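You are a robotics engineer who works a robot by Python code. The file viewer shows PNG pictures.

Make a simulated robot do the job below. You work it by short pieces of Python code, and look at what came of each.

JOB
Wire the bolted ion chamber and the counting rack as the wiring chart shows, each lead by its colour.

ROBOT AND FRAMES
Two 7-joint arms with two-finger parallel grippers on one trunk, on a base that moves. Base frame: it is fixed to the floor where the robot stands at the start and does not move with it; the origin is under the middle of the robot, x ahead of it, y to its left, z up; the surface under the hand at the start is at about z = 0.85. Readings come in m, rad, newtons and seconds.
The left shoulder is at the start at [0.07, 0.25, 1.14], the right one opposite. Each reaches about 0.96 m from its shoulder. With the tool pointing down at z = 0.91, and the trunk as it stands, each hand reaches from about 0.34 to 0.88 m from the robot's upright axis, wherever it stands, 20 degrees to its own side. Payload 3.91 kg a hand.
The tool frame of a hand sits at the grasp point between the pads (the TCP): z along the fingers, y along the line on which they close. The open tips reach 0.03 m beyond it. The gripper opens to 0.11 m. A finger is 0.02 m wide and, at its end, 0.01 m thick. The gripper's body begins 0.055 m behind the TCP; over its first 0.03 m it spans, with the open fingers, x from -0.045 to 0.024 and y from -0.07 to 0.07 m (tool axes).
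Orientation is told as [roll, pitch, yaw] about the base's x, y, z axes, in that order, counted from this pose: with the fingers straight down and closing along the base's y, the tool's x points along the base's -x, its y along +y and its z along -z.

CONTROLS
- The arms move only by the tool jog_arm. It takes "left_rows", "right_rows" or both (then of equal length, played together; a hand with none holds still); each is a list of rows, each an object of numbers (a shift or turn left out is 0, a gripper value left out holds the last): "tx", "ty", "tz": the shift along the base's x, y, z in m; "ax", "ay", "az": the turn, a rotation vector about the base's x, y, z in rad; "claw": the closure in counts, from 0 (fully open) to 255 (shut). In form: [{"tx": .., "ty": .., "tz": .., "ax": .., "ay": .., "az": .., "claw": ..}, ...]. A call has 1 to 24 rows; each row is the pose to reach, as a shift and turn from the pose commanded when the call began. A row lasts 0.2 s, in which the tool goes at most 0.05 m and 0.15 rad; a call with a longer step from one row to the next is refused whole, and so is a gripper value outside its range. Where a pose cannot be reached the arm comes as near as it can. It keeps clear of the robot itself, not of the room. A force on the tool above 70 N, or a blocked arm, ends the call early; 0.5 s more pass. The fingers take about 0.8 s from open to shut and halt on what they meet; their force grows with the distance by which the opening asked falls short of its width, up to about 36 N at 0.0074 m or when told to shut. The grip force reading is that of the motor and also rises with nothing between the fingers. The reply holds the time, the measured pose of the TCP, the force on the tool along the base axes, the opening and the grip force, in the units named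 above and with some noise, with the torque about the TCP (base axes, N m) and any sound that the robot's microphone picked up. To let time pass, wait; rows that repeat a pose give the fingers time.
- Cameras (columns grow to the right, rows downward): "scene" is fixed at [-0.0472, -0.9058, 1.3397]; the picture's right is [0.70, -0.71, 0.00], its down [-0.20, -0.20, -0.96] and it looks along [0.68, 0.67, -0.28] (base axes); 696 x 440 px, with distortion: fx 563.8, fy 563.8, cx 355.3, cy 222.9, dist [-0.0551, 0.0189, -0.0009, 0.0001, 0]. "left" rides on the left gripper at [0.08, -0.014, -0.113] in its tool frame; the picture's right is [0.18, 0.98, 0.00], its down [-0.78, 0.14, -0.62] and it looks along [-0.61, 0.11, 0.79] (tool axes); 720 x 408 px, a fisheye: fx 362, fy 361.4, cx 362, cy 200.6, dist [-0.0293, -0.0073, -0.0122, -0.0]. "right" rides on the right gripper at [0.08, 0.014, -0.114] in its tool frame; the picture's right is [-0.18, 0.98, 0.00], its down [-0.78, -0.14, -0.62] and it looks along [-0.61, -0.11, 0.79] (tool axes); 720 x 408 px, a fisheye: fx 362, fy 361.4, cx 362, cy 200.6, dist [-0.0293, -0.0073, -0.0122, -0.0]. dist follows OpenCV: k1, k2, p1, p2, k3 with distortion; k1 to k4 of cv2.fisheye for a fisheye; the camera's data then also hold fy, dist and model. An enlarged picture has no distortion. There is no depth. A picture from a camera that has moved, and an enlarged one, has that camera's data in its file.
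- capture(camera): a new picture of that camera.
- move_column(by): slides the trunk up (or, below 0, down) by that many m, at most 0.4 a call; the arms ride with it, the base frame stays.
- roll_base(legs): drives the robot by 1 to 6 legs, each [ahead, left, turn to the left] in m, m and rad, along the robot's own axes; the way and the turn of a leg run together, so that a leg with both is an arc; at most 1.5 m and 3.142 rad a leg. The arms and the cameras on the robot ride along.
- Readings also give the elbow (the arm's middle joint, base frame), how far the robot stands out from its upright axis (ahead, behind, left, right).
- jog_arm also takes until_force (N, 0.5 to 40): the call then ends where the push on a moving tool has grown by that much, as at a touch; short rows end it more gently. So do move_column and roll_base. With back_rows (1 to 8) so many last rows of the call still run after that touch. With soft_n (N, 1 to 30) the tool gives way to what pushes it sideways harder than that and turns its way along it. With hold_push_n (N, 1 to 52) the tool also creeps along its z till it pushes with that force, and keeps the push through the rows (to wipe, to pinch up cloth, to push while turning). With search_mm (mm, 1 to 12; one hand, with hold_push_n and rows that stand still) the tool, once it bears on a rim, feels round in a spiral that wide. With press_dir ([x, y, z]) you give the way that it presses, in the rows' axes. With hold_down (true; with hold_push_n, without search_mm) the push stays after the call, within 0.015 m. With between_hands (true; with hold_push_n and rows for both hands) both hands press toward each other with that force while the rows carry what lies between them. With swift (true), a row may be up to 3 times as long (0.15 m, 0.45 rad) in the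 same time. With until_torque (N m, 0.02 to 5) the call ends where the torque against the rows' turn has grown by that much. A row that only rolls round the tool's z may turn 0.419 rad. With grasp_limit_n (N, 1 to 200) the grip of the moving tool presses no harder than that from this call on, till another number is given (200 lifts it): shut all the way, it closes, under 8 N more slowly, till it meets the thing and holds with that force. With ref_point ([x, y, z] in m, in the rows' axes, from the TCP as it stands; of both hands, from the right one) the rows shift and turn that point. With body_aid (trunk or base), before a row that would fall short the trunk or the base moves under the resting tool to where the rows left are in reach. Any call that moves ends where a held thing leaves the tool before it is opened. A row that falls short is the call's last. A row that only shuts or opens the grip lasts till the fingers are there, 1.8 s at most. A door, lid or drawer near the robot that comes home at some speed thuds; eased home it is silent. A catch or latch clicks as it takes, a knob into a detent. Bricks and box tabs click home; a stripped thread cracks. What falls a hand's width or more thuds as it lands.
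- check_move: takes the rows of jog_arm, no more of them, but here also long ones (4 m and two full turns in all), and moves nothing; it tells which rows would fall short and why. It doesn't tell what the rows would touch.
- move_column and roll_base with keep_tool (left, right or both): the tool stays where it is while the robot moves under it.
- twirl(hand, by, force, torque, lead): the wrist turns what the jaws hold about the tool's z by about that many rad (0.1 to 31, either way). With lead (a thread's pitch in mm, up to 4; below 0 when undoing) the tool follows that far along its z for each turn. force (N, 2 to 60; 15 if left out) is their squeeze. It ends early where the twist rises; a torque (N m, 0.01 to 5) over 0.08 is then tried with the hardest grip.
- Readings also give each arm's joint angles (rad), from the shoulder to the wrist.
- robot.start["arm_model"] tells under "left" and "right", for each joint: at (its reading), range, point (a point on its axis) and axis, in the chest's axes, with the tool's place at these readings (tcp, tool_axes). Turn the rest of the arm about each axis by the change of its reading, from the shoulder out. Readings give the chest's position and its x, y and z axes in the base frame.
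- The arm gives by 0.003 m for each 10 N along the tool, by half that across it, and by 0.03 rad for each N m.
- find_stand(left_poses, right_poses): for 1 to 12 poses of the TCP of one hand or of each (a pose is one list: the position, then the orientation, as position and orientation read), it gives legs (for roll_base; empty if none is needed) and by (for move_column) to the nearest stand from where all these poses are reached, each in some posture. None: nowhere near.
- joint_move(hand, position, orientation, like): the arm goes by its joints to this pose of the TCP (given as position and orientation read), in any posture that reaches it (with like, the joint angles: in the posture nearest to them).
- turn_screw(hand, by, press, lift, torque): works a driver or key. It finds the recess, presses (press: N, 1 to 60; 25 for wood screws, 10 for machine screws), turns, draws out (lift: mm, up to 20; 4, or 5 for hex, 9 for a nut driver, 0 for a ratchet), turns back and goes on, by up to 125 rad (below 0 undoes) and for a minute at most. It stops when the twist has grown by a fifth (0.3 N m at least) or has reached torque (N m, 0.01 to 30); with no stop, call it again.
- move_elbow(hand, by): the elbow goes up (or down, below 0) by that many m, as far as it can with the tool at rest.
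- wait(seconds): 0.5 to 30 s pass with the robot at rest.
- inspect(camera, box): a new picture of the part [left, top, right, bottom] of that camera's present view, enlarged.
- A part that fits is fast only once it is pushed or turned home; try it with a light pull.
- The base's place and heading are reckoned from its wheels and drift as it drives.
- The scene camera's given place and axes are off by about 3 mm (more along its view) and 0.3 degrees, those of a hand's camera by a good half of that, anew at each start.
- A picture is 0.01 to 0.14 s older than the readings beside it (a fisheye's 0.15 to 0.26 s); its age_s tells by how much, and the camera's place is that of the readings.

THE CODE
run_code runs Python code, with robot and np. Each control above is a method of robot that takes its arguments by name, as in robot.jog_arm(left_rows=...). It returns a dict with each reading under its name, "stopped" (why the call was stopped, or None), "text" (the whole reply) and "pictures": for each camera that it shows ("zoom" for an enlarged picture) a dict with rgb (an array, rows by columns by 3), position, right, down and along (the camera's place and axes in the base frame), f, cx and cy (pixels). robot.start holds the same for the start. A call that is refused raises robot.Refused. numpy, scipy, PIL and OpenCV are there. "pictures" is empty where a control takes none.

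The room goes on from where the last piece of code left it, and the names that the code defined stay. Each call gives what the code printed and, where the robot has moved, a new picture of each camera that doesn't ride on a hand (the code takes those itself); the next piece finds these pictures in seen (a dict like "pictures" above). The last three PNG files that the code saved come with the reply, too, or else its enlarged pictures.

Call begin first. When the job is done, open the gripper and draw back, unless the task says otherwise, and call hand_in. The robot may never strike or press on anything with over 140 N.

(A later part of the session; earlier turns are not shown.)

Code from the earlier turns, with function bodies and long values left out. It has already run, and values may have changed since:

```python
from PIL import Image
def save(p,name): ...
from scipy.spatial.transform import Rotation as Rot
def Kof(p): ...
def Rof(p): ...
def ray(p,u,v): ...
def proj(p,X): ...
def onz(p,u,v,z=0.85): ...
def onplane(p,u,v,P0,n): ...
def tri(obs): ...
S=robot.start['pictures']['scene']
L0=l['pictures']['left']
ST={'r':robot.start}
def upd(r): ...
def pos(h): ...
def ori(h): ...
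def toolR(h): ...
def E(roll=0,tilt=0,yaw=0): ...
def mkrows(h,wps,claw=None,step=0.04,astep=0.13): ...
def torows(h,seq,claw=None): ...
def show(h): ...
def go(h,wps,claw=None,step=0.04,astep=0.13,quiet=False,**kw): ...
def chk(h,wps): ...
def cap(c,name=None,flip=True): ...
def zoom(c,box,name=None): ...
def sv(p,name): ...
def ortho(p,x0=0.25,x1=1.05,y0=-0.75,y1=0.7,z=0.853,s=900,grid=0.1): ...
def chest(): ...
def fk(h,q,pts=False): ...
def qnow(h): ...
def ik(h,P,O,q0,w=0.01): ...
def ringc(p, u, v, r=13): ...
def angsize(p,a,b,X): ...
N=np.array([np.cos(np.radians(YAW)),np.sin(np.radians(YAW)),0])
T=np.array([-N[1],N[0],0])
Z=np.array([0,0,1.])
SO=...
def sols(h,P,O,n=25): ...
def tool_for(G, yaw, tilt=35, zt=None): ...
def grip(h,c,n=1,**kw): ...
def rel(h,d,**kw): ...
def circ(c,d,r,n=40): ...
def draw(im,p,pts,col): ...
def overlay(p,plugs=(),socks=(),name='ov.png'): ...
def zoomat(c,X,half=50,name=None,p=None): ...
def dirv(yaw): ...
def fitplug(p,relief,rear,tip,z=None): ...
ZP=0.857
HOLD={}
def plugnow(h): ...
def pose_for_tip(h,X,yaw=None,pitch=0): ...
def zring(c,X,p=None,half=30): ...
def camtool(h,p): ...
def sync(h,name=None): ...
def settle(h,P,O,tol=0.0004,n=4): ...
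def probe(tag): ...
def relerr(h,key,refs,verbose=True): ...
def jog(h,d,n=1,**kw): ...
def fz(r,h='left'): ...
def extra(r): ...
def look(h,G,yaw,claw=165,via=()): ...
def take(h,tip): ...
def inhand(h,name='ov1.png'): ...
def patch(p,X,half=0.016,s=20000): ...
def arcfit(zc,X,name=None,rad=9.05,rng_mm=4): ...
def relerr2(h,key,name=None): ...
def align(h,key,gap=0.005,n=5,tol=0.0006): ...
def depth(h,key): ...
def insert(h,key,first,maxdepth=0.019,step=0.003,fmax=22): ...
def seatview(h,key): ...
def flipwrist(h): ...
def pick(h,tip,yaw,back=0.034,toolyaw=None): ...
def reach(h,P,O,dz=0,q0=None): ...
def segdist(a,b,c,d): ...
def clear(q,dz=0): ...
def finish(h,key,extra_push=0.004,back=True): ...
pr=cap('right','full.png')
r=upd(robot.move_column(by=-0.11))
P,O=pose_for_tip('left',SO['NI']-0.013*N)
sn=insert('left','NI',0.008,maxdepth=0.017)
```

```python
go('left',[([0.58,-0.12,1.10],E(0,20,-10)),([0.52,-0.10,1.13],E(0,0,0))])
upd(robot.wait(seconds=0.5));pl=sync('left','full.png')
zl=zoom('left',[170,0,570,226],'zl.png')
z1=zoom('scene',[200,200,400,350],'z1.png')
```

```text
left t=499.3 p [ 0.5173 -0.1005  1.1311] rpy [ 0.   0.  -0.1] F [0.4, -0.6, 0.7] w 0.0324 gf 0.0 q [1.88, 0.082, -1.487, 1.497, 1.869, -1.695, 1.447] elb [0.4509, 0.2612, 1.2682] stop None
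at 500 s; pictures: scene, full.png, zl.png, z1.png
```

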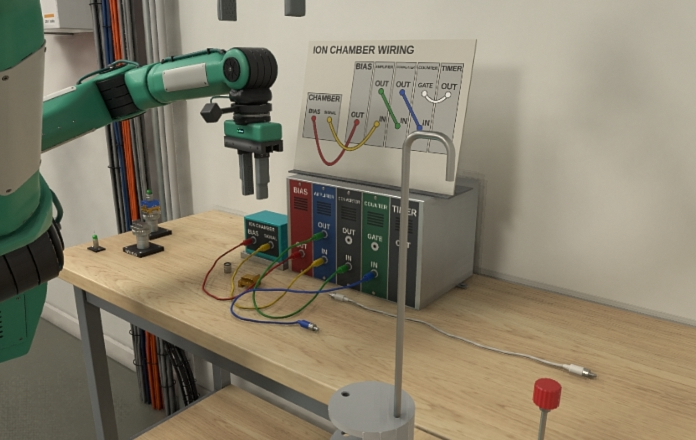

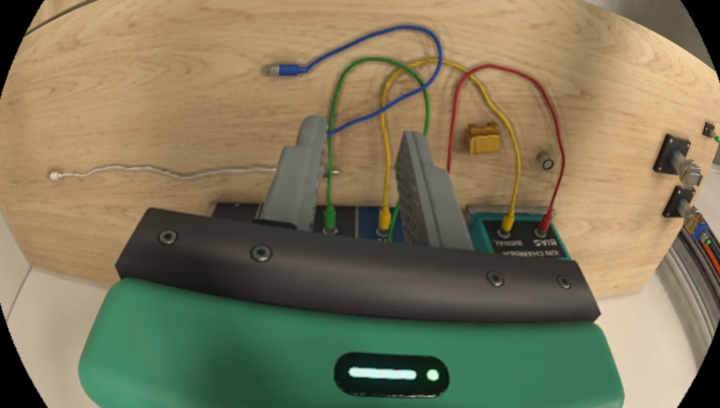

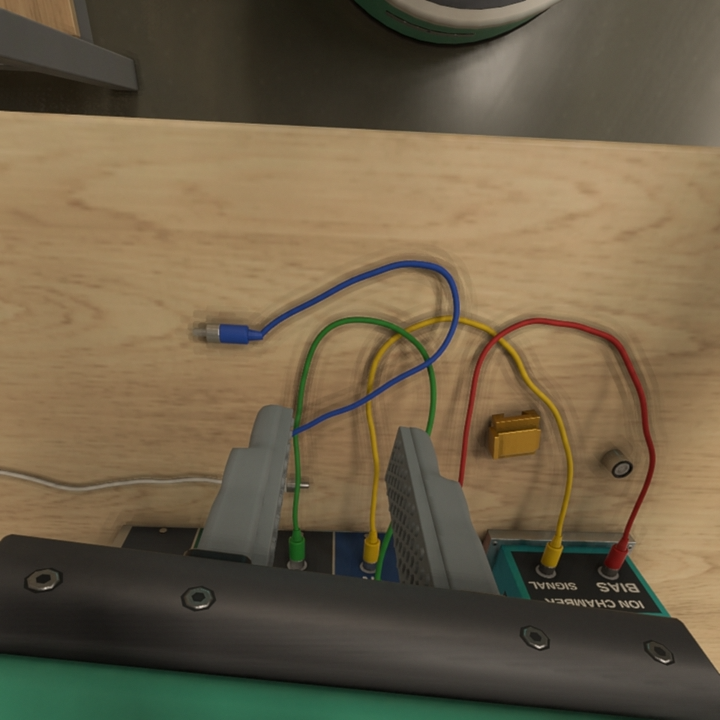

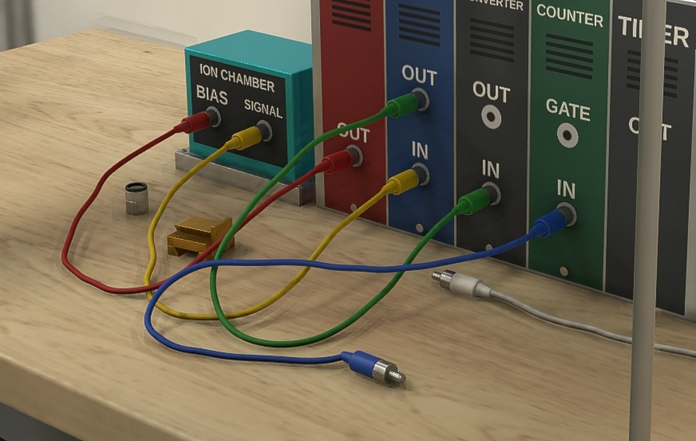

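```python
TILT=28
def look(h,G,yaw,claw=165,via=()):
    P,O=tool_for([G[0],G[1],ZP],yaw,TILT)
    go(h,list(via)+[(P-0.02*dirv(yaw)+[0,0,0.06],O)],claw=claw)
    upd(robot.wait(seconds=0.5))
    p=sync(h,'full.png');return zoomat(h,[G[0],G[1],ZP],55,'z.png',p)
def pick(h,tip,yaw,back=0.034,toolyaw=None):
    G=tip-back*dirv(yaw);P,O=tool_for(G,yaw if toolyaw is None else toolyaw,TILT);P=P-0.0006*Z
    sync(h)
    go(h,[(P+[0,0,0.03],O),(P+[0,0,0.010],O)],step=0.02,quiet=True)
    upd(robot.wait(seconds=0.5));a=pos(h);sync(h);r=dict(ST['r']);r[h+'_position']=(a+pos(h))/2;ST['r']=r
    go(h,[(P,O)],step=0.003,until_force=4,quiet=True)
    upd(robot.wait(seconds=0.5));a=pos(h);p=sync(h);print('err',(a-P)*1000,(pos(h)-P)*1000)
    dz=((a+pos(h))/2-P)[2]
    if dz>0.0009:
        jog(h,-dz*Z,2,until_force=4);upd(robot.wait(seconds=0.5));a=pos(h);p=sync(h);print('err',(a-P)*1000,(pos(h)-P)*1000)
    zc=zoomat(h,G,55,p=p);overlay(zc,[(tip,dirv(yaw))],name='ov0.png')
a=onz(zl,260,335,ZP);b=onz(zl,197,331,ZP);G=a+(b-a)*0.38;yw=np.degrees(np.arctan2(*(b-a)[1::-1]));print(G,yw)
zb=look('left',G,yw,via=[([0.56,-0.15,1.03],E(0,TILT,yw))])
```

```text
[ 0.5687 -0.1734  0.857 ] -83.29785458927267
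left t=503.2 p [ 0.5675 -0.1438  0.94  ] rpy [ -0.3 -28.  -83. ] F [0.0, 0.4, -0.1] w 0.0392 gf 0.0 q [1.45, 0.194, -1.517, 1.578, 1.492, -1.114, -0.08] elb [0.4636, 0.3056, 1.1016] stop None
at 504 s; pictures: scene, full.png, z.png
```

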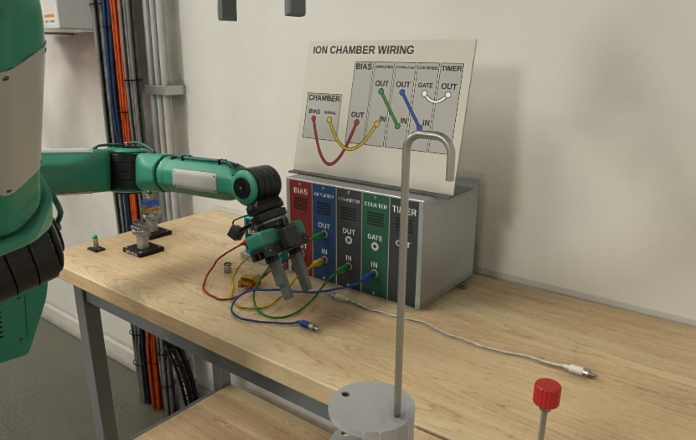

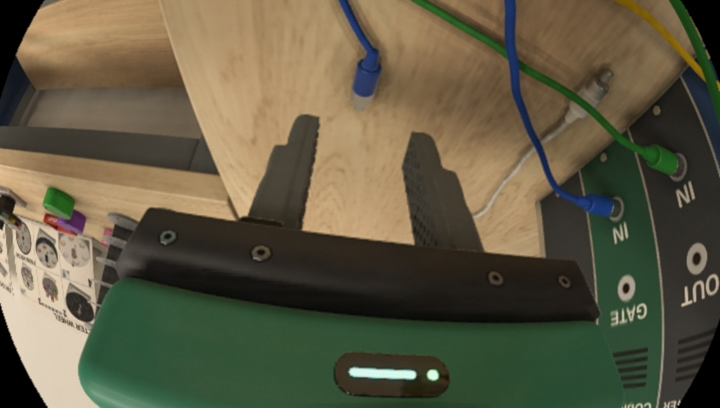

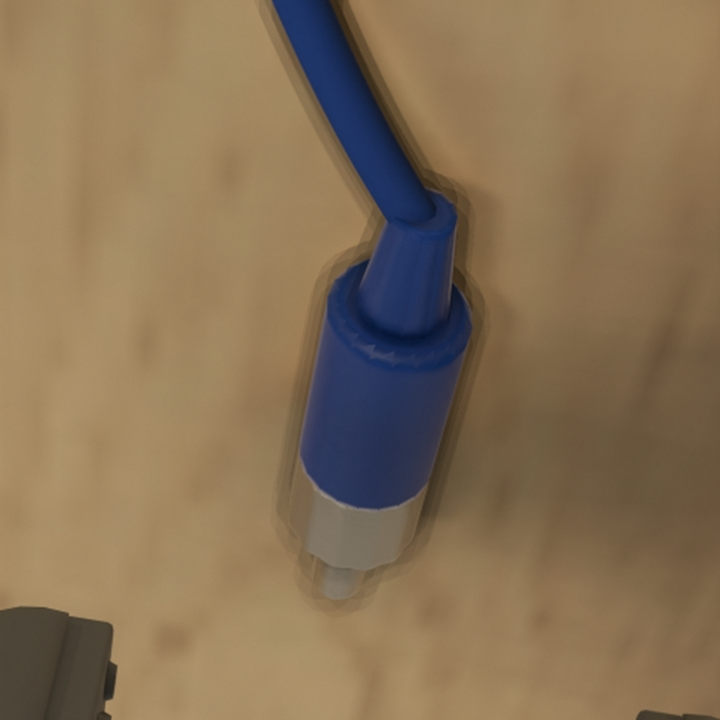

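```python
tip,yaw=fitplug(zb,(423,213),(399,313),(338,585))
pick('left',tip,yaw,back=0.033)
z1=zoom('scene',[200,200,400,350],'z1.png')
take('left',tip)
rel('left',[-0.01,0.0,0.07],step=0.015)
zc=inhand('left')
```

```text
lens 0.04108456364030528 0.011973930049475662 yaw -82.71542673407848 tip [ 0.5747 -0.2036  0.857 ]
err [ 0.6302 -1.0557 -0.2831] [-2.1052 -0.2175 -0.5268]
left t=507.9 p [ 0.5694 -0.1626  0.8815] rpy [ -0.2 -28.  -82.6] F [-0.5, 0.7, 1.0] w 0.0129 gf 35.7 q [1.377, 0.14, -1.574, 1.504, 1.421, -1.038, -0.086] elb [0.4605, 0.2861, 1.0731] stop None
hold (array([-0.0254,  0.    ,  0.0411]), array([-0.8827, -0.    ,  0.47  ]))
left t=509.3 p [ 0.557  -0.1637  0.9504] rpy [ -0.3 -28.  -82.6] F [-0.4, -0.5, -0.1] w 0.0129 gf 36.9 q [1.475, 0.15, -1.518, 1.571, 1.491, -1.117, -0.03] elb [0.4653, 0.2879, 1.1069] stop None
at 509 s; pictures: scene, ov0.png, z1.png, ov1.png
```

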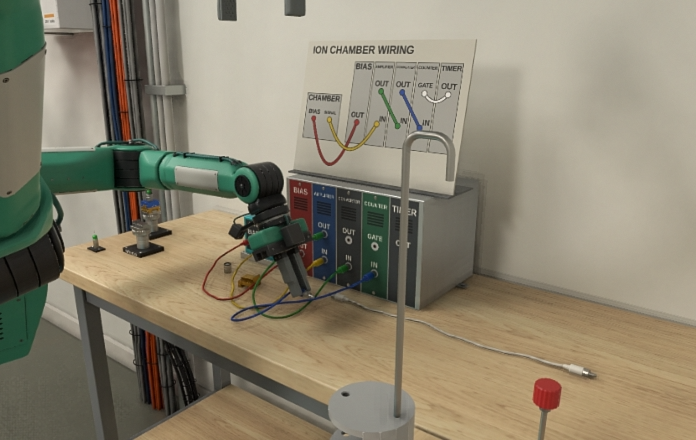

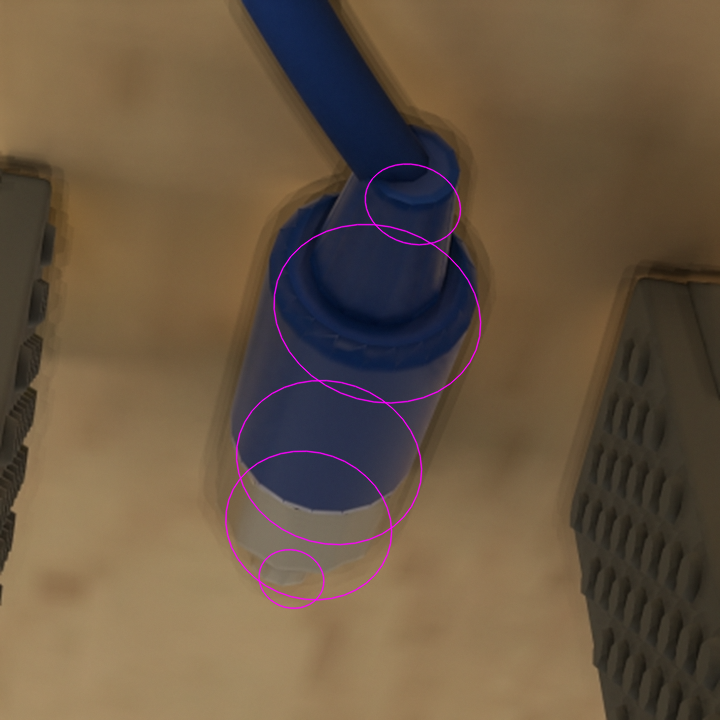

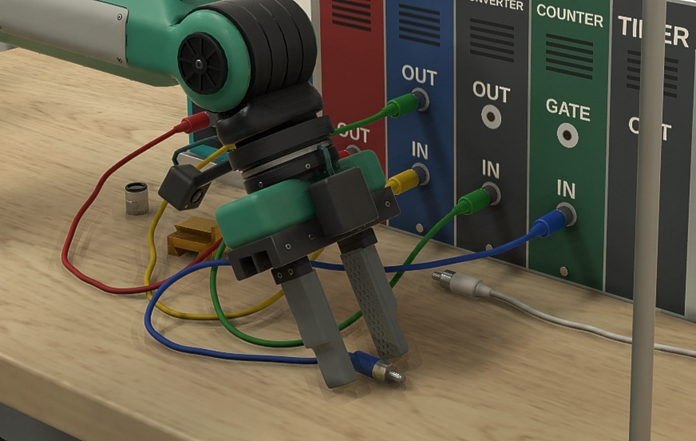

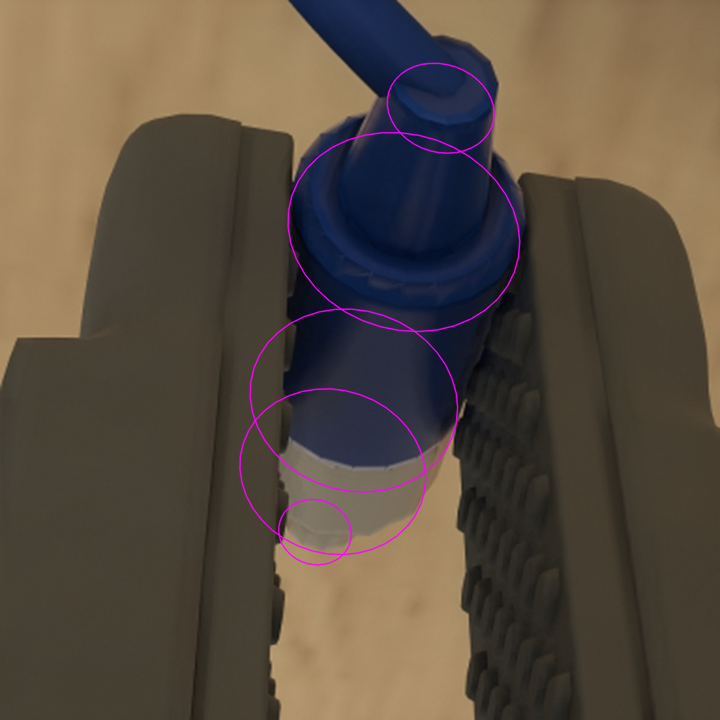

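```python
t,d=HOLD['left'];up=np.array([-d[2],0,d[0]]);HOLD['left']=(t-0.0015*d-0.0004*up,d)
P,O=pose_for_tip('left',SO['VO']-0.013*N);print(P)
go('left',[([0.57,-0.16,1.01],E(0,TILT,-45)),([0.64,-0.125,1.01],E(0,TILT,0)),(P+[-0.01,0,0.005],O),(P,O)],step=0.012,astep=0.08)
z=zoom('scene',[200,150,530,420],'z.png')
e=align('left','VO',gap=0.006)
zs=zoomat('scene',SO['VO']-0.015*N,25,'zs.png')
```

```text
[ 0.7021 -0.1067  0.9895]
left t=515.4 p [ 0.7019 -0.1072  0.9881] rpy [  0.  -28.1   8.1] F [0.3, 0.8, -0.8] w 0.0129 gf 35.5 q [1.599, -0.014, -1.585, 1.222, 1.115, -1.475, 1.403] elb [0.4704, 0.2258, 1.1577] stop None
off [ 0.75 -2.55] q 49.6 to socket N,T,Z mm [13.74  1.92 -0.15] dir [0.04 0.03]
off [-0.6 -1.4] q 48.9 to socket N,T,Z mm [ 6.49  0.36 -0.95] dir [0.04 0.05]
off [-0.6 -1.4] q 49.1 to socket N,T,Z mm [ 6.5   0.34 -0.94] dir [0.05 0.05]
off [0.25 0.5 ] q 50.0 to socket N,T,Z mm [5.98 0.72 0.35] dir [0.16 0.06]
off [-0.05  0.7 ] q 47.6 to socket N,T,Z mm [ 6.23 -0.16  0.88] dir [0.17 0.04]
off [0.  0.7] q 48.4 to socket N,T,Z mm [5.86 0.27 0.06] dir [0.16 0.05]
at 521 s; pictures: scene, arc.png, ov0.png, zs.png
```

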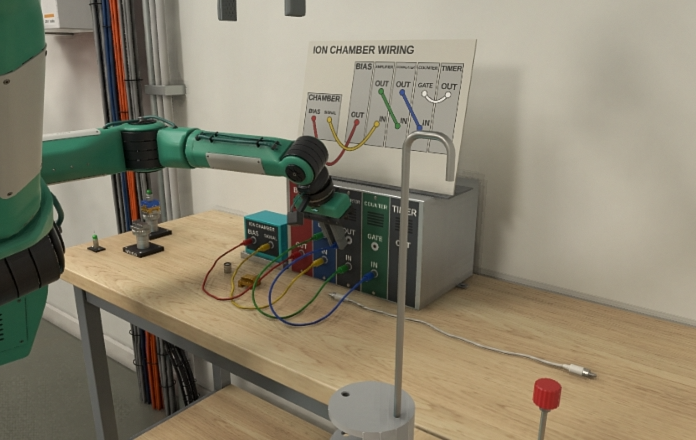

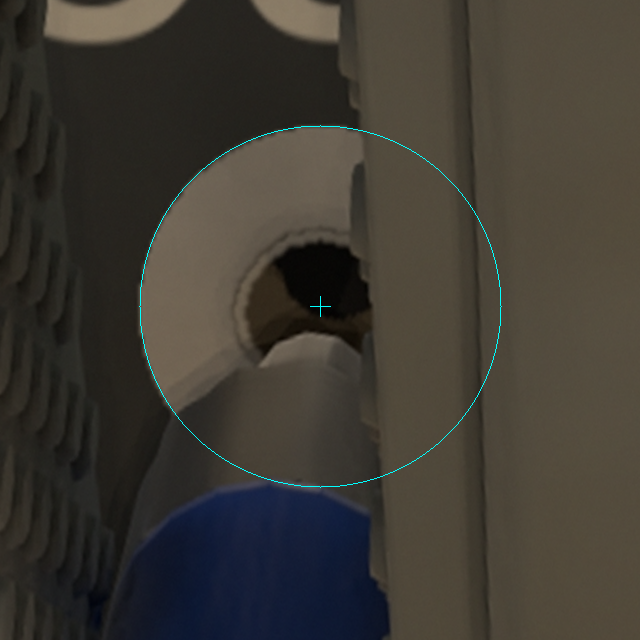

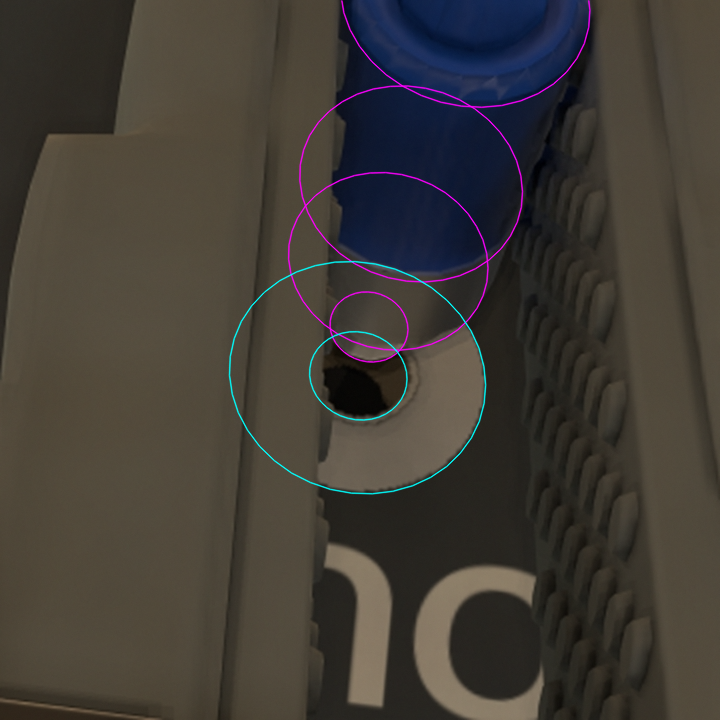

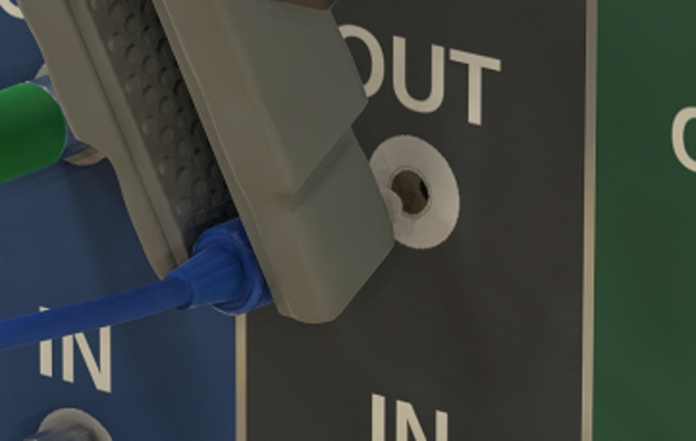

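```python
sn=insert('left','VO',0.010,maxdepth=0.015);print(sn)
if sn: finish('left','VO',extra_push=0.003)
else: seatview('left','VO')
```

```text
first [-3.8  1.6  2.7] [] depth 2.5
0 [-6.6  1.4  2.2] [] depth 5.2
1 [-11.5   0.6   0.7] [] depth 6.1
2 [-9.3  2.6  0.4] ['heard: snap'] depth 10.2
True
home [-10.9   2.4   0.2] [] depth 10.6
pull 2 [ 5.9 -1.8  0.8] depth 10.7
[ 1.5 -0.8  0. ] []
left t=530.7 p [ 0.7243 -0.1028  0.9892] rpy [  0.2 -28.2   7.8] F [0.2, -0.5, 0.5] w 0.0325 gf 0.0 q [1.613, -0.028, -1.593, 1.141, 1.138, -1.443, 1.34] elb [0.4692, 0.2183, 1.1591] stop None
left t=533.0 p [ 0.6763 -0.1086  1.0524] rpy [  0.1 -28.2   7.8] F [0.3, 0.0, -0.1] w 0.0325 gf 0.0 q [1.7, 0.002, -1.539, 1.299, 1.196, -1.567, 1.428] elb [0.4688, 0.2315, 1.1968] stop None
at 533 s; pictures: scene, full.png, zc.png, zs.png
```

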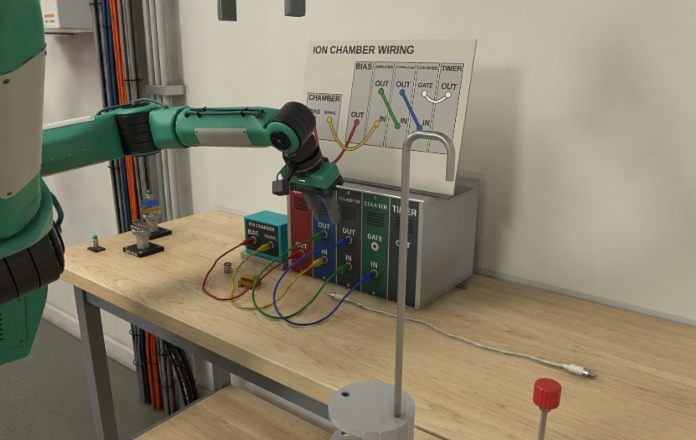

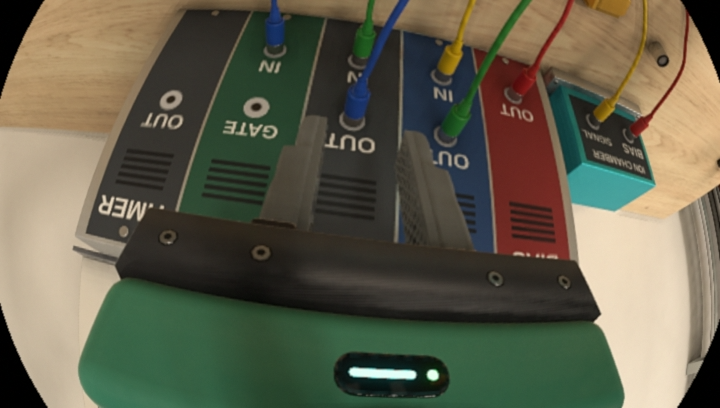

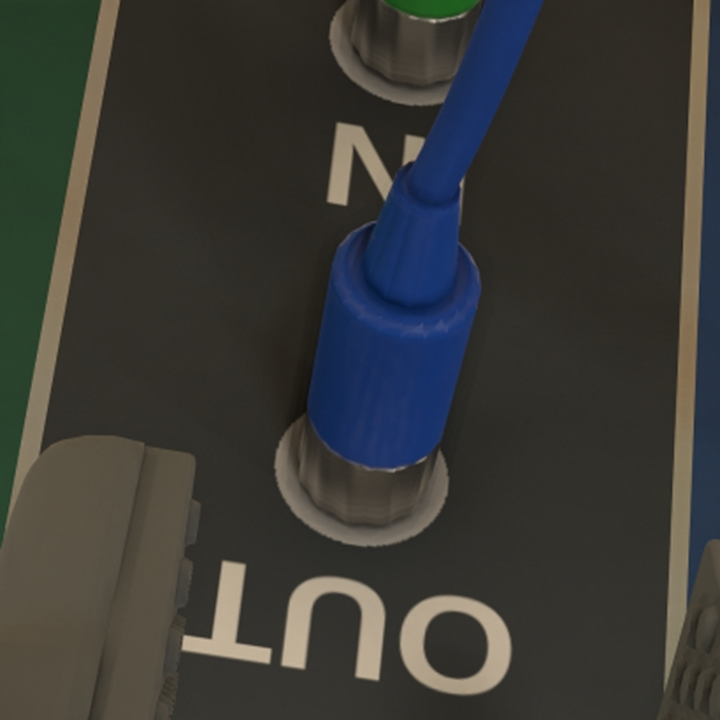

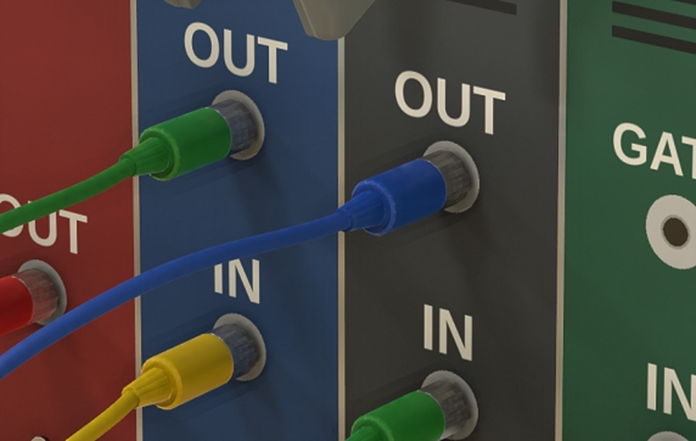

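```python
go('left',[([0.60,-0.05,1.14],None),([0.52,0.22,1.26],E(0,20,0))])
for dz in [0,-0.1,-0.2]:
    print('dz',dz);q=qnow('right')
    for P,O in [([0.55,-0.45,1.3+dz],E(0,15,-30)),([0.76,-0.55,1.2+dz],E(0,35,-80)),([0.775,-0.60,0.88],E(0,35,-80)),([0.72,-0.5,1.15],E(0,35,-60)),([0.68,-0.42,1.37],E(0,35,-50)),([0.72,-0.24,0.99],E(0,35,8)),([0.72,-0.17,0.99],E(0,35,8)),([0.62,-0.36,0.88],E(0,35,-85))]:
        q=reach('right',P,O,dz,q);print('      clear %.3f'%clear(q,dz))
```

```text
left t=536.5 p [0.5173 0.2194 1.2598] rpy [  0.1 -19.8   0.1] F [-0.2, -0.8, -0.3] w 0.0325 gf 0.1 q [2.086, 0.829, -1.389, 1.906, 1.782, -1.82, 1.115] elb [0.3171, 0.5334, 1.2902] stop None
dz 0
right [0.55, -0.45, 1.3] [  0. -15. -30.] [-0.2   2.43  0.36  1.55 -0.91  1.44 -2.36] 0.0 [ 0.1474 -0.5046  1.4463]
      clear 0.235
right [0.76, -0.55, 1.2] [  0. -35. -80.] [-1.1   2.52  1.13  0.81 -1.81  1.65 -1.7 ] 0.02 [ 0.3715 -0.4696  1.2913]
      clear 0.215
right [0.775, -0.6, 0.88] [  0. -35. -80.] [-1.1   2.52  0.26  1.19 -1.43  0.75 -1.3 ] 0.347 [ 0.3696 -0.4801  1.2783]
      clear 0.205
right [0.72, -0.5, 1.15] [  0. -35. -60.] [-0.76  2.52  0.51  1.3  -1.44  1.22 -1.68] 0.0 [ 0.3084 -0.4763  1.3751]
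      clear 0.202
right [0.68, -0.42, 1.37] [  0. -35. -50.] [-0.68  2.52  1.03  1.16 -1.54  1.69 -1.96] 0.0 [ 0.2879 -0.4704  1.4002]
      clear 0.215
right [0.72, -0.24, 0.99] [  0. -35.   8.] [-1.1   2.46  0.88  1.68 -1.77  0.75 -2.15] 0.0 [ 0.36   -0.4907  1.2808]
      clear 0.191
right [0.72, -0.17, 0.99] [  0. -35.   8.] [-1.1   2.52  0.91  1.74 -1.83  0.74 -2.02] 0.121 [ 0.372  -0.4714  1.2875]
      clear 0.214
right [0.62, -0.36, 0.88] [ -0. -35. -85.] [-1.1   2.52  0.62  1.74 -1.69  1.25 -0.64] 0.145 [ 0.3716 -0.4748  1.2827]
      clear 0.211
dz -0.1
right [0.55, -0.45, 1.2] [  0. -15. -30.] [-0.2   2.43  0.36  1.55 -0.91  1.44 -2.36] 0.0 [ 0.1474 -0.5046  1.3463]
      clear 0.181
right [0.76, -0.55, 1.0999999999999999] [  0. -35. -80.] [-1.1   2.52  1.13  0.81 -1.81  1.65 -1.7 ] 0.02 [ 0.3715 -0.4696  1.1913]
      clear 0.215
right [0.775, -0.6, 0.88] [  0. -35. -80.] [-1.1   2.52  0.43  1.02 -1.42  1.03 -1.47] 0.158 [ 0.3708 -0.4774  1.1802]
      clear 0.208
right [0.72, -0.5, 1.15] [  0. -35. -60.] [-0.73  2.52  0.68  1.15 -1.45  1.42 -1.83] 0.0 [ 0.302  -0.4741  1.2838]
      clear 0.184
right [0.68, -0.42, 1.37] [  0. -35. -50.] [-0.84  2.52  1.57  1.01 -1.91  1.91 -2.13] 0.14 [ 0.3186 -0.4681  1.2722]
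      clear 0.194
right [0.72, -0.24, 0.99] [  0. -35.   8.] [-1.1   2.39  1.15  1.65 -1.67  1.01 -2.32] 0.0 [ 0.3446 -0.5095  1.1782]
      clear 0.167
right [0.72, -0.17, 0.99] [  0. -35.   8.] [-1.1   2.52  1.16  1.65 -1.69  1.01 -2.19] 0.019 [ 0.3714 -0.4694  1.1918]
      clear 0.215
right [0.62, -0.36, 0.88] [ -0. -35. -85.] [-1.1   2.47  0.86  1.69 -1.67  1.58 -0.75] 0.0 [ 0.3635 -0.4857  1.1821]
      clear 0.197
dz -0.2
right [0.55, -0.45, 1.1] [  0. -15. -30.] [-0.2   2.43  0.36  1.55 -0.91  1.44 -2.36] 0.0 [ 0.1474 -0.5046  1.2463]
      clear 0.169
right [0.76, -0.55, 1.0] [  0. -35. -80.] [-1.1   2.52  1.13  0.81 -1.81  1.65 -1.7 ] 0.02 [ 0.3715 -0.4696  1.0913]
      clear 0.215
right [0.775, -0.6, 0.88] [  0. -35. -80.] [-1.1   2.52  0.67  0.85 -1.5   1.29 -1.63] 0.063 [ 0.3718 -0.4742  1.0834]
      clear 0.211
right [0.72, -0.5, 1.15] [  0. -35. -60.] [-0.89  2.52  1.23  0.89 -1.79  1.75 -2.03] 0.001 [ 0.3333 -0.469   1.1538]
      clear 0.198
right [0.68, -0.42, 1.37] [  0. -35. -50.] [-0.73  2.52  1.57  0.97 -1.92  1.82 -2.21] 0.389 [ 0.2933 -0.4681  1.1974]
      clear 0.188
right [0.72, -0.24, 0.99] [  0. -35.   8.] [-1.1   2.4   1.39  1.55 -1.61  1.24 -2.44] 0.0 [ 0.3458 -0.5053  1.0839]
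      clear 0.171
right [0.72, -0.17, 0.99] [  0. -35.   8.] [-1.1   2.52  1.39  1.55 -1.63  1.23 -2.32] 0.02 [ 0.37   -0.4683  1.0962]
      clear 0.216
right [0.62, -0.36, 0.88] [ -0. -35. -85.] [-1.08  2.4   1.1   1.66 -1.68  1.83 -0.87] 0.0 [ 0.3452 -0.5055  1.0846]
      clear 0.171
at 537 s; pictures: scene
```

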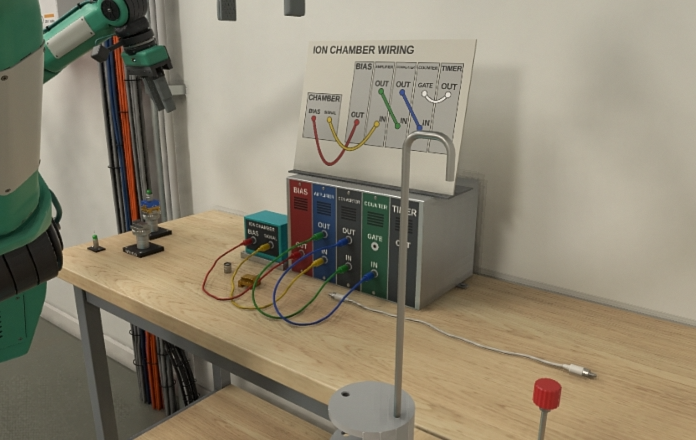

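```python
def reachB(P,O,base,dz=0,q0=None):
    x,y,th=base;Rz=Rot.from_euler('z',np.radians(th));Pl=Rz.inv().apply(np.array(P,float)-[x,y,dz])
    q,e=ik('left',Pl,Rz.inv()*O,qnow('left') if q0 is None else q0);el=Rz.apply(fk('left',q,True)[2][3])+[x,y,dz]
    print(P,np.degrees(O.as_euler('xyz')).round(0),dz,q.round(2),round(e,3),el);return q
for base in [(0.05,-0.07,-45),(0.04,-0.06,-55)]:
    print(base);q=None
    for P,O,dz in [([0.65,-0.3,1.15],E(0,35,-50),0),([0.775,-0.60,0.88],E(0,35,-80),0),([0.72,-0.5,1.2],E(0,35,-60),0),([0.68,-0.50,1.38],E(0,35,-60),0.15),([0.66,-0.28,1.2],E(0,35,-20),0.15),([0.73,-0.24,0.99],E(0,35,8),0),([0.72,-0.17,0.99],E(0,35,8),0),([0.64,-0.38,0.88],E(0,35,-85),0)]:
        q=reachB(P,O,base,dz,q)
Image.fromarray(ortho(pr,x0=-0.1,x1=1.05,y0=-1.1,y1=0.3,s=700,z=0.85)).save('o.png')
```

```text
(0.05, -0.07, -45)
[0.65, -0.3, 1.15] [  0. -35. -50.] 0 [ 1.88  1.01 -1.49  2.04  1.37 -1.44  0.96] 0.0 [0.6624 0.134  1.2184]
[0.775, -0.6, 0.88] [  0. -35. -80.] 0 [ 1.37  0.26 -1.42  0.68  1.51 -0.89 -0.25] 0.001 [ 0.6058 -0.1558  1.0718]
[0.72, -0.5, 1.2] [  0. -35. -60.] 0 [ 1.8   0.53 -1.4   1.29  1.39 -1.37  0.51] 0.0 [ 0.6497 -0.0562  1.2335]
[0.68, -0.5, 1.38] [  0. -35. -60.] 0.15 [ 1.85  0.5  -1.39  1.34  1.4  -1.43  0.59] 0.0 [ 0.6437 -0.0607  1.4016]
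[0.66, -0.28, 1.2] [ -0. -35. -20.] 0.15 [ 1.65  0.96 -1.5   2.11  1.07 -1.66  1.54] 0.0 [0.6724 0.1077 1.3196]
[0.73, -0.24, 0.99] [  0. -35.   8.] 0 [ 1.56  0.97 -1.56  1.95  0.98 -1.76  1.84] 0.0 [0.6725 0.1119 1.1455]
[0.72, -0.17, 0.99] [  0. -35.   8.] 0 [ 1.56  1.15 -1.57  2.11  0.98 -1.75  1.83] 0.0 [0.6562 0.1827 1.1459]
[0.64, -0.38, 0.88] [ -0. -35. -85.] 0 [ 1.37  0.91 -1.6   1.85  1.2  -0.83  0.34] 0.0 [0.6712 0.0921 1.0944]
(0.04, -0.06, -55)
[0.65, -0.3, 1.15] [  0. -35. -50.] 0 [ 1.92  1.24 -1.5   2.11  1.37 -1.5   0.95] 0.0 [0.6688 0.1269 1.1987]
[0.775, -0.6, 0.88] [  0. -35. -80.] 0 [ 1.36  0.56 -1.46  0.9   1.5  -0.86 -0.12] 0.0 [ 0.6403 -0.1432  1.0776]
[0.72, -0.5, 1.2] [  0. -35. -60.] 0 [ 1.82  0.77 -1.42  1.41  1.38 -1.4   0.56] 0.0 [ 0.6678 -0.0587  1.2255]
[0.68, -0.5, 1.38] [  0. -35. -60.] 0.15 [ 1.87  0.74 -1.41  1.46  1.39 -1.47  0.63] 0.0 [ 0.6623 -0.0659  1.3924]
[0.66, -0.28, 1.2] [ -0. -35. -20.] 0.15 [ 1.69  1.21 -1.53  2.19  1.08 -1.67  1.54] 0.0 [0.6766 0.106  1.3169]
[0.73, -0.24, 0.99] [  0. -35.   8.] 0 [ 1.59  1.22 -1.6   2.03  0.99 -1.75  1.86] 0.0 [0.6759 0.1114 1.1496]
[0.72, -0.17, 0.99] [  0. -35.   8.] 0 [ 1.59  1.41 -1.6   2.19  0.98 -1.74  1.83] 0.0 [0.6532 0.183  1.1484]
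[0.64, -0.38, 0.88] [ -0. -35. -85.] 0 [ 1.41  1.15 -1.67  1.94  1.19 -0.78  0.39] 0.0 [0.6792 0.087  1.1159]
at 537 s; pictures: o.png
```

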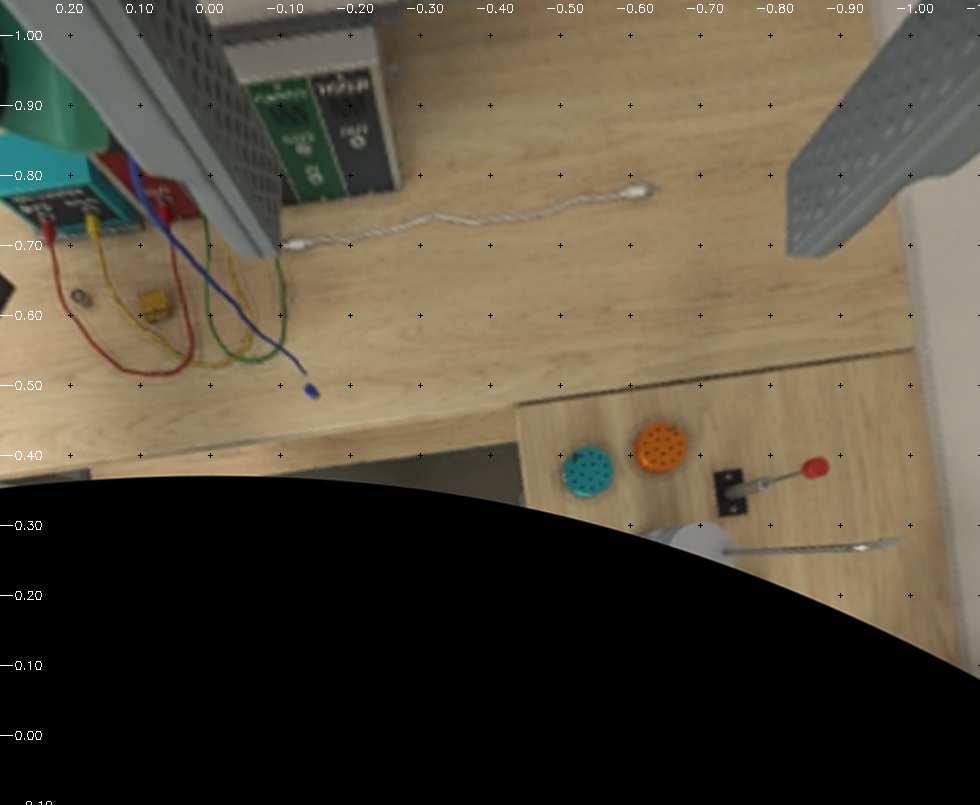

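```python
print('chart TL',tri([(S,335,41),(L0,0,375)])[0] if False else '')
c1=tri([(S,356,122),(L0,78,248)]);c2=tri([(S,381,91),(L0,31,297)]);print('chart pts',c1,c2)
go('left',[([0.60,0.10,1.28],E(0,20,-10))])
r=upd(robot.roll_base(legs=[[0.05,-0.07,0.0],[0,0,float(np.radians(-45))]]));print(r['text'])
```

```text
chart TL 
chart pts (array([ 0.8344, -0.044 ,  1.2028]), array([0.0001, 0.0001])) (array([ 0.8567, -0.0961,  1.271 ]), array([0.0011, 0.0011]))
left t=537.8 p [0.6001 0.1001 1.2821] rpy [  0.3 -19.6  -9.9] F [-0.6, -0.5, 0.3] w 0.0325 gf 0.1 q [2.063, 0.494, -1.417, 1.56, 1.73, -1.749, 0.934] elb [0.3864, 0.4229, 1.32] stop None
time_s: 541.0
left_position: [0.5459, -0.4178, 1.2806]
left_orientation: [0.001, -0.346, -0.951]
left_ft_force: [0.3, 0.3, 0.0]
left_wrist_torque: [0.01, -0.01, 0.0]
left_width: 0.0325
left_finger_force: 0.0
left_joint angles: [2.063, 0.499, -1.415, 1.566, 1.728, -1.745, 0.935]
left_elbow: [0.6203, -0.0367, 1.3199]
right_position: [0.0087, -0.5778, 1.4112]
right_orientation: [0.001, 0.002, -0.779]
right_ft_force: [-0.3, 0.6, -0.5]
right_wrist_torque: [0.03, -0.01, -0.02]
right_width: 0.11
right_finger_force: 0.1
right_joint angles: [0.211, 2.349, 0.485, 1.693, -0.607, 2.005, -2.67]
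right_elbow: [-0.3048, -0.4656, 1.4324]
trunk travel left (down, up): [-0.581, 0.359]
robot x, y, heading: [0.0452, -0.0651, -0.775]
stands out: [0.623, 0.29, 0.5, 0.615]
chest position: [0.0489, -0.0714, 1.1447]
chest axes: [[0.7111, -0.7031, -0.0029], [0.7031, 0.7111, 0.0005], [0.0017, -0.0024, 1.0]]
at 541 s; pictures: scene
```

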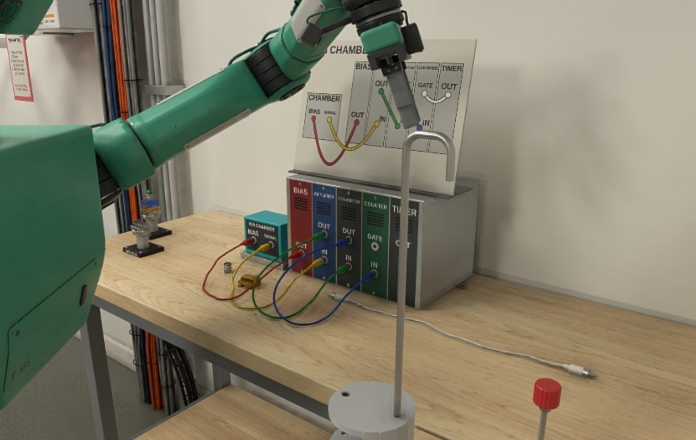

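```python
TILT=35
def rackclear():
    t,R,P,A=fk('left',qnow('left'),True);pts=np.vstack([np.linspace(P[1],P[3],15),np.linspace(P[3],P[5],15)])
    out=[]
    for X in pts:
        n=(X-SO['VI'])@N;s=(X-SO['VI'])@T;zz=X[2]
        ds=max(abs(s)-0.175,0)
        d1=np.linalg.norm([max(-n,0),ds,max(zz-1.09,0)])
        d2=np.linalg.norm([max(0.04+max(zz-1.09,0)*0.25-n,0),max(abs(s)-0.23,0),max(zz-1.42,0)])
        out.append(min(d1,d2))
    print('axis clearance to rack/chart %.3f'%min(out),'elbow',ST['r']['left_elbow'])
sc=cap('scene');a=onz(sc,566,367,ZP);b=onz(sc,596,376,ZP);G=a+(b-a)*0.35;yw=np.degrees(np.arctan2(*(b-a)[1::-1]));print(G,yw)
P,O=tool_for(G,yw);chk('left',[([0.70,-0.54,1.15],O),(P+[0,0,0.06],O),(P,O)])
go('left',[([0.70,-0.54,1.15],O)]);rackclear()
go('left',[([0.74,-0.56,1.03],O)]);rackclear()
zb=look('left',G,yw);rackclear()
```

```text
[ 0.769  -0.6048  0.857 ] -81.76915768385464
every row is in reach
left t=542.7 p [ 0.6978 -0.5383  1.1508] rpy [  0.  -35.  -81.6] F [-0.1, -0.3, -0.4] w 0.0325 gf 0.1 q [1.738, 0.485, -1.408, 1.218, 1.564, -1.237, 0.112] elb [0.6444, -0.0725, 1.2068] stop None
axis clearance to rack/chart 0.156 elbow [0.6444, -0.0725, 1.2068]
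left t=544.1 p [ 0.7416 -0.5578  1.0278] rpy [  0.3 -35.2 -82. ] F [0.2, 0.0, -0.3] w 0.0325 gf 0.1 q [1.564, 0.454, -1.438, 1.087, 1.515, -1.065, -0.026] elb [0.6455, -0.0869, 1.1469] stop None
axis clearance to rack/chart 0.121 elbow [0.6455, -0.0869, 1.1469]
left t=545.8 p [ 0.7648 -0.5775  0.9406] rpy [  0. -35. -82.] F [0.4, -1.2, 0.5] w 0.0388 gf 0.0 q [1.442, 0.372, -1.433, 0.906, 1.508, -0.962, -0.154] elb [0.6309, -0.116, 1.1036] stop None
axis clearance to rack/chart 0.094 elbow [0.6309, -0.116, 1.1036]
at 546 s; pictures: scene, full.png, z.png
```

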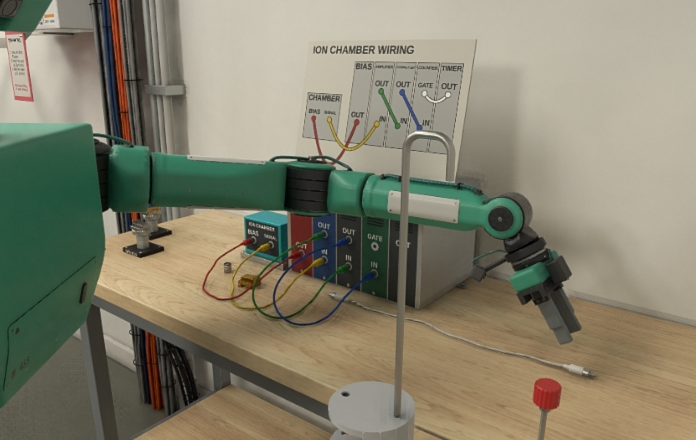

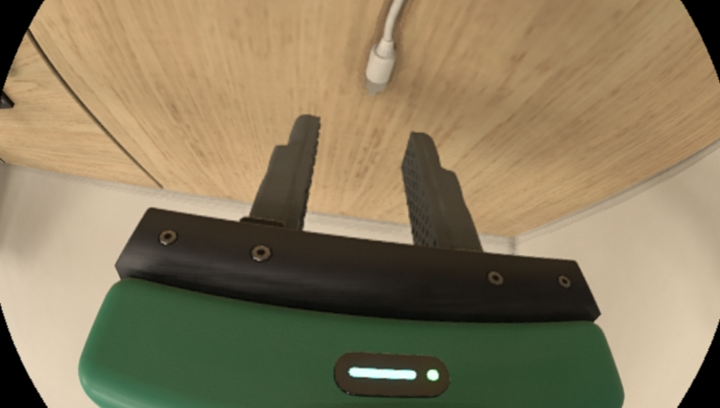

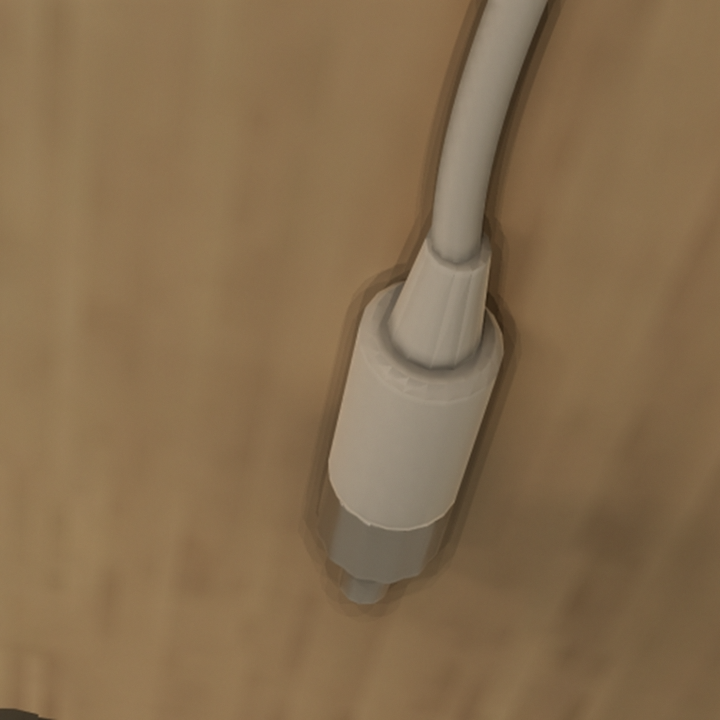

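```python
tip,yaw=fitplug(zb,(459,249),(430,343),(363,588))
pick('left',tip,yaw,back=0.034);rackclear()
take('left',tip)
rel('left',[-0.01,0.0,0.05],step=0.015)
zc=inhand('left')
assert 0.011<ST['r']['left_width']<0.014
chk('left',[([0.71,-0.65,0.98],None),([0.70,-0.64,1.10],None)])
go('left',[([0.71,-0.65,0.98],None),([0.70,-0.64,1.10],None)],step=0.01);rackclear()
z=zoom('scene',[280,200,580,400],'z0.png')
```

```text
lens 0.040591547571657824 0.012154559877950449 yaw -81.33985922427316 tip [ 0.7796 -0.6363  0.857 ]
err [-0.4635  0.9486  2.0897] [-0.2177  1.1907  2.8535]
err [ 0.1365  1.5486 -0.7103] [-0.4452  2.1484  0.4483]
axis clearance to rack/chart 0.102 elbow [0.6115, -0.1375, 1.0725]
left t=551.6 p [ 0.7718 -0.59    0.8797] rpy [ -0.3 -35.2 -81.5] F [-0.2, 0.0, 1.2] w 0.0126 gf 35.5 q [1.36, 0.295, -1.405, 0.754, 1.503, -0.892, -0.25] elb [0.6104, -0.1393, 1.0705] stop None
hold (array([-0.0251,  0.    ,  0.0459]), array([-0.8176, -0.    ,  0.5758]))
left t=552.9 p [ 0.7619 -0.5872  0.9309] rpy [ -0.1 -35.  -81.4] F [-1.3, 0.4, -1.5] w 0.012 gf 36.4 q [1.445, 0.346, -1.449, 0.876, 1.515, -0.944, -0.147] elb [0.626, -0.1226, 1.0972] stop None
every row is in reach
left t=558.0 p [ 0.7022 -0.6434  1.1006] rpy [ -0.2 -35.  -81.4] F [0.5, 0.2, 0.0] w 0.012 gf 36.1 q [1.651, 0.187, -1.377, 0.78, 1.511, -1.157, -0.056] elb [0.5937, -0.1789, 1.1884] stop None
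axis clearance to rack/chart 0.198 elbow [0.5937, -0.1789, 1.1884]
at 558 s; pictures: scene, ov0.png, ov1.png, z0.png
```

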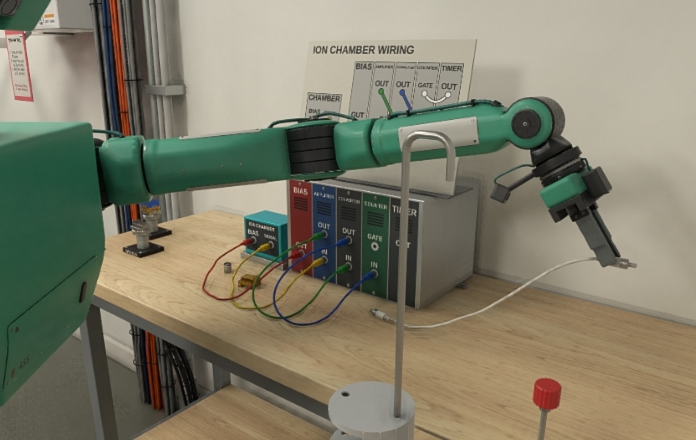

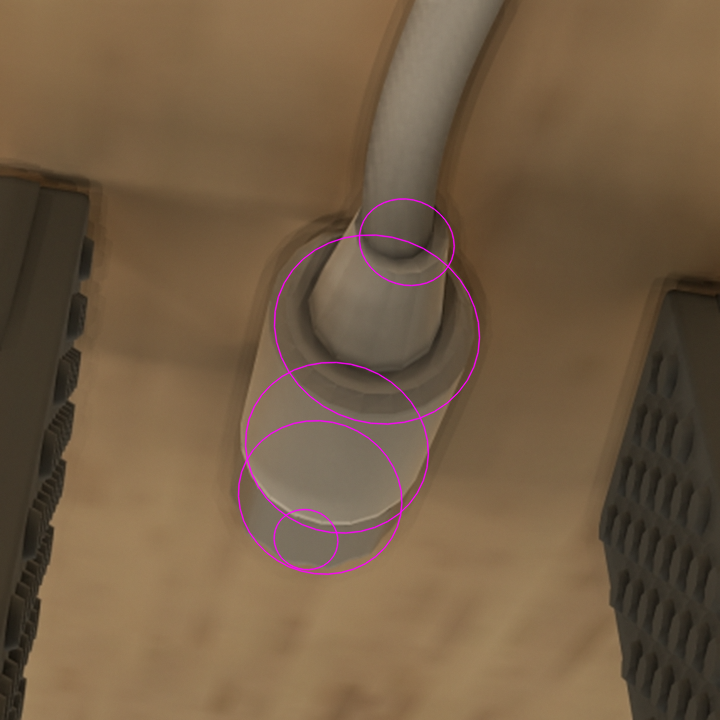

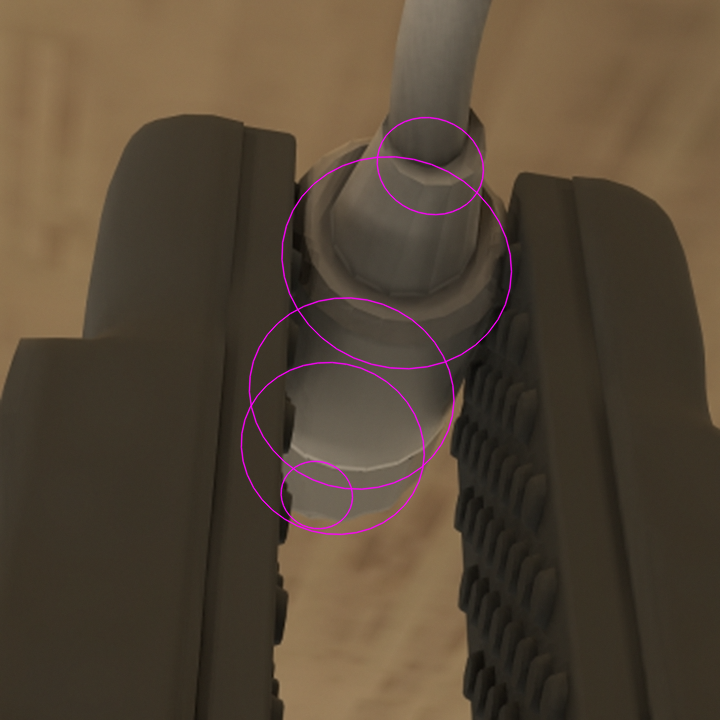

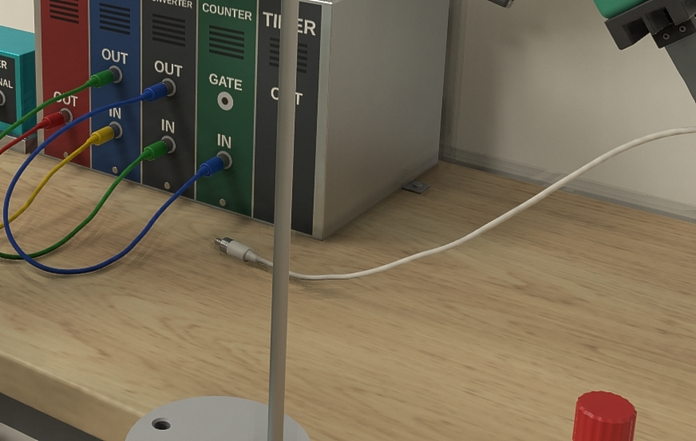

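```python
r=upd(robot.move_column(by=0.15));show('left')
go('left',[([0.69,-0.56,1.33],E(0,35,-65)),([0.68,-0.53,1.38],E(0,35,-60))],step=0.007,astep=0.04);rackclear()
upd(robot.wait(seconds=3))
z=zoom('scene',[280,200,580,400],'z0.png')
```

```text
left t=560.4 p [ 0.703  -0.6434  1.2497] rpy [ -0.2 -35.  -81.4] F [0.0, -1.1, -0.7] w 0.012 gf 35.8 q [1.648, 0.187, -1.374, 0.78, 1.506, -1.159, -0.056] elb [0.5927, -0.1781, 1.3375] stop None
left t=567.5 p [ 0.6795 -0.5308  1.3807] rpy [  0.2 -35.2 -60. ] F [-0.4, -0.1, 0.0] w 0.012 gf 36.2 q [1.861, 0.433, -1.415, 1.257, 1.4, -1.396, 0.578] elb [0.633, -0.0827, 1.4119] stop None
axis clearance to rack/chart 0.241 elbow [0.633, -0.0827, 1.4119]
at 572 s; pictures: scene, z0.png
```

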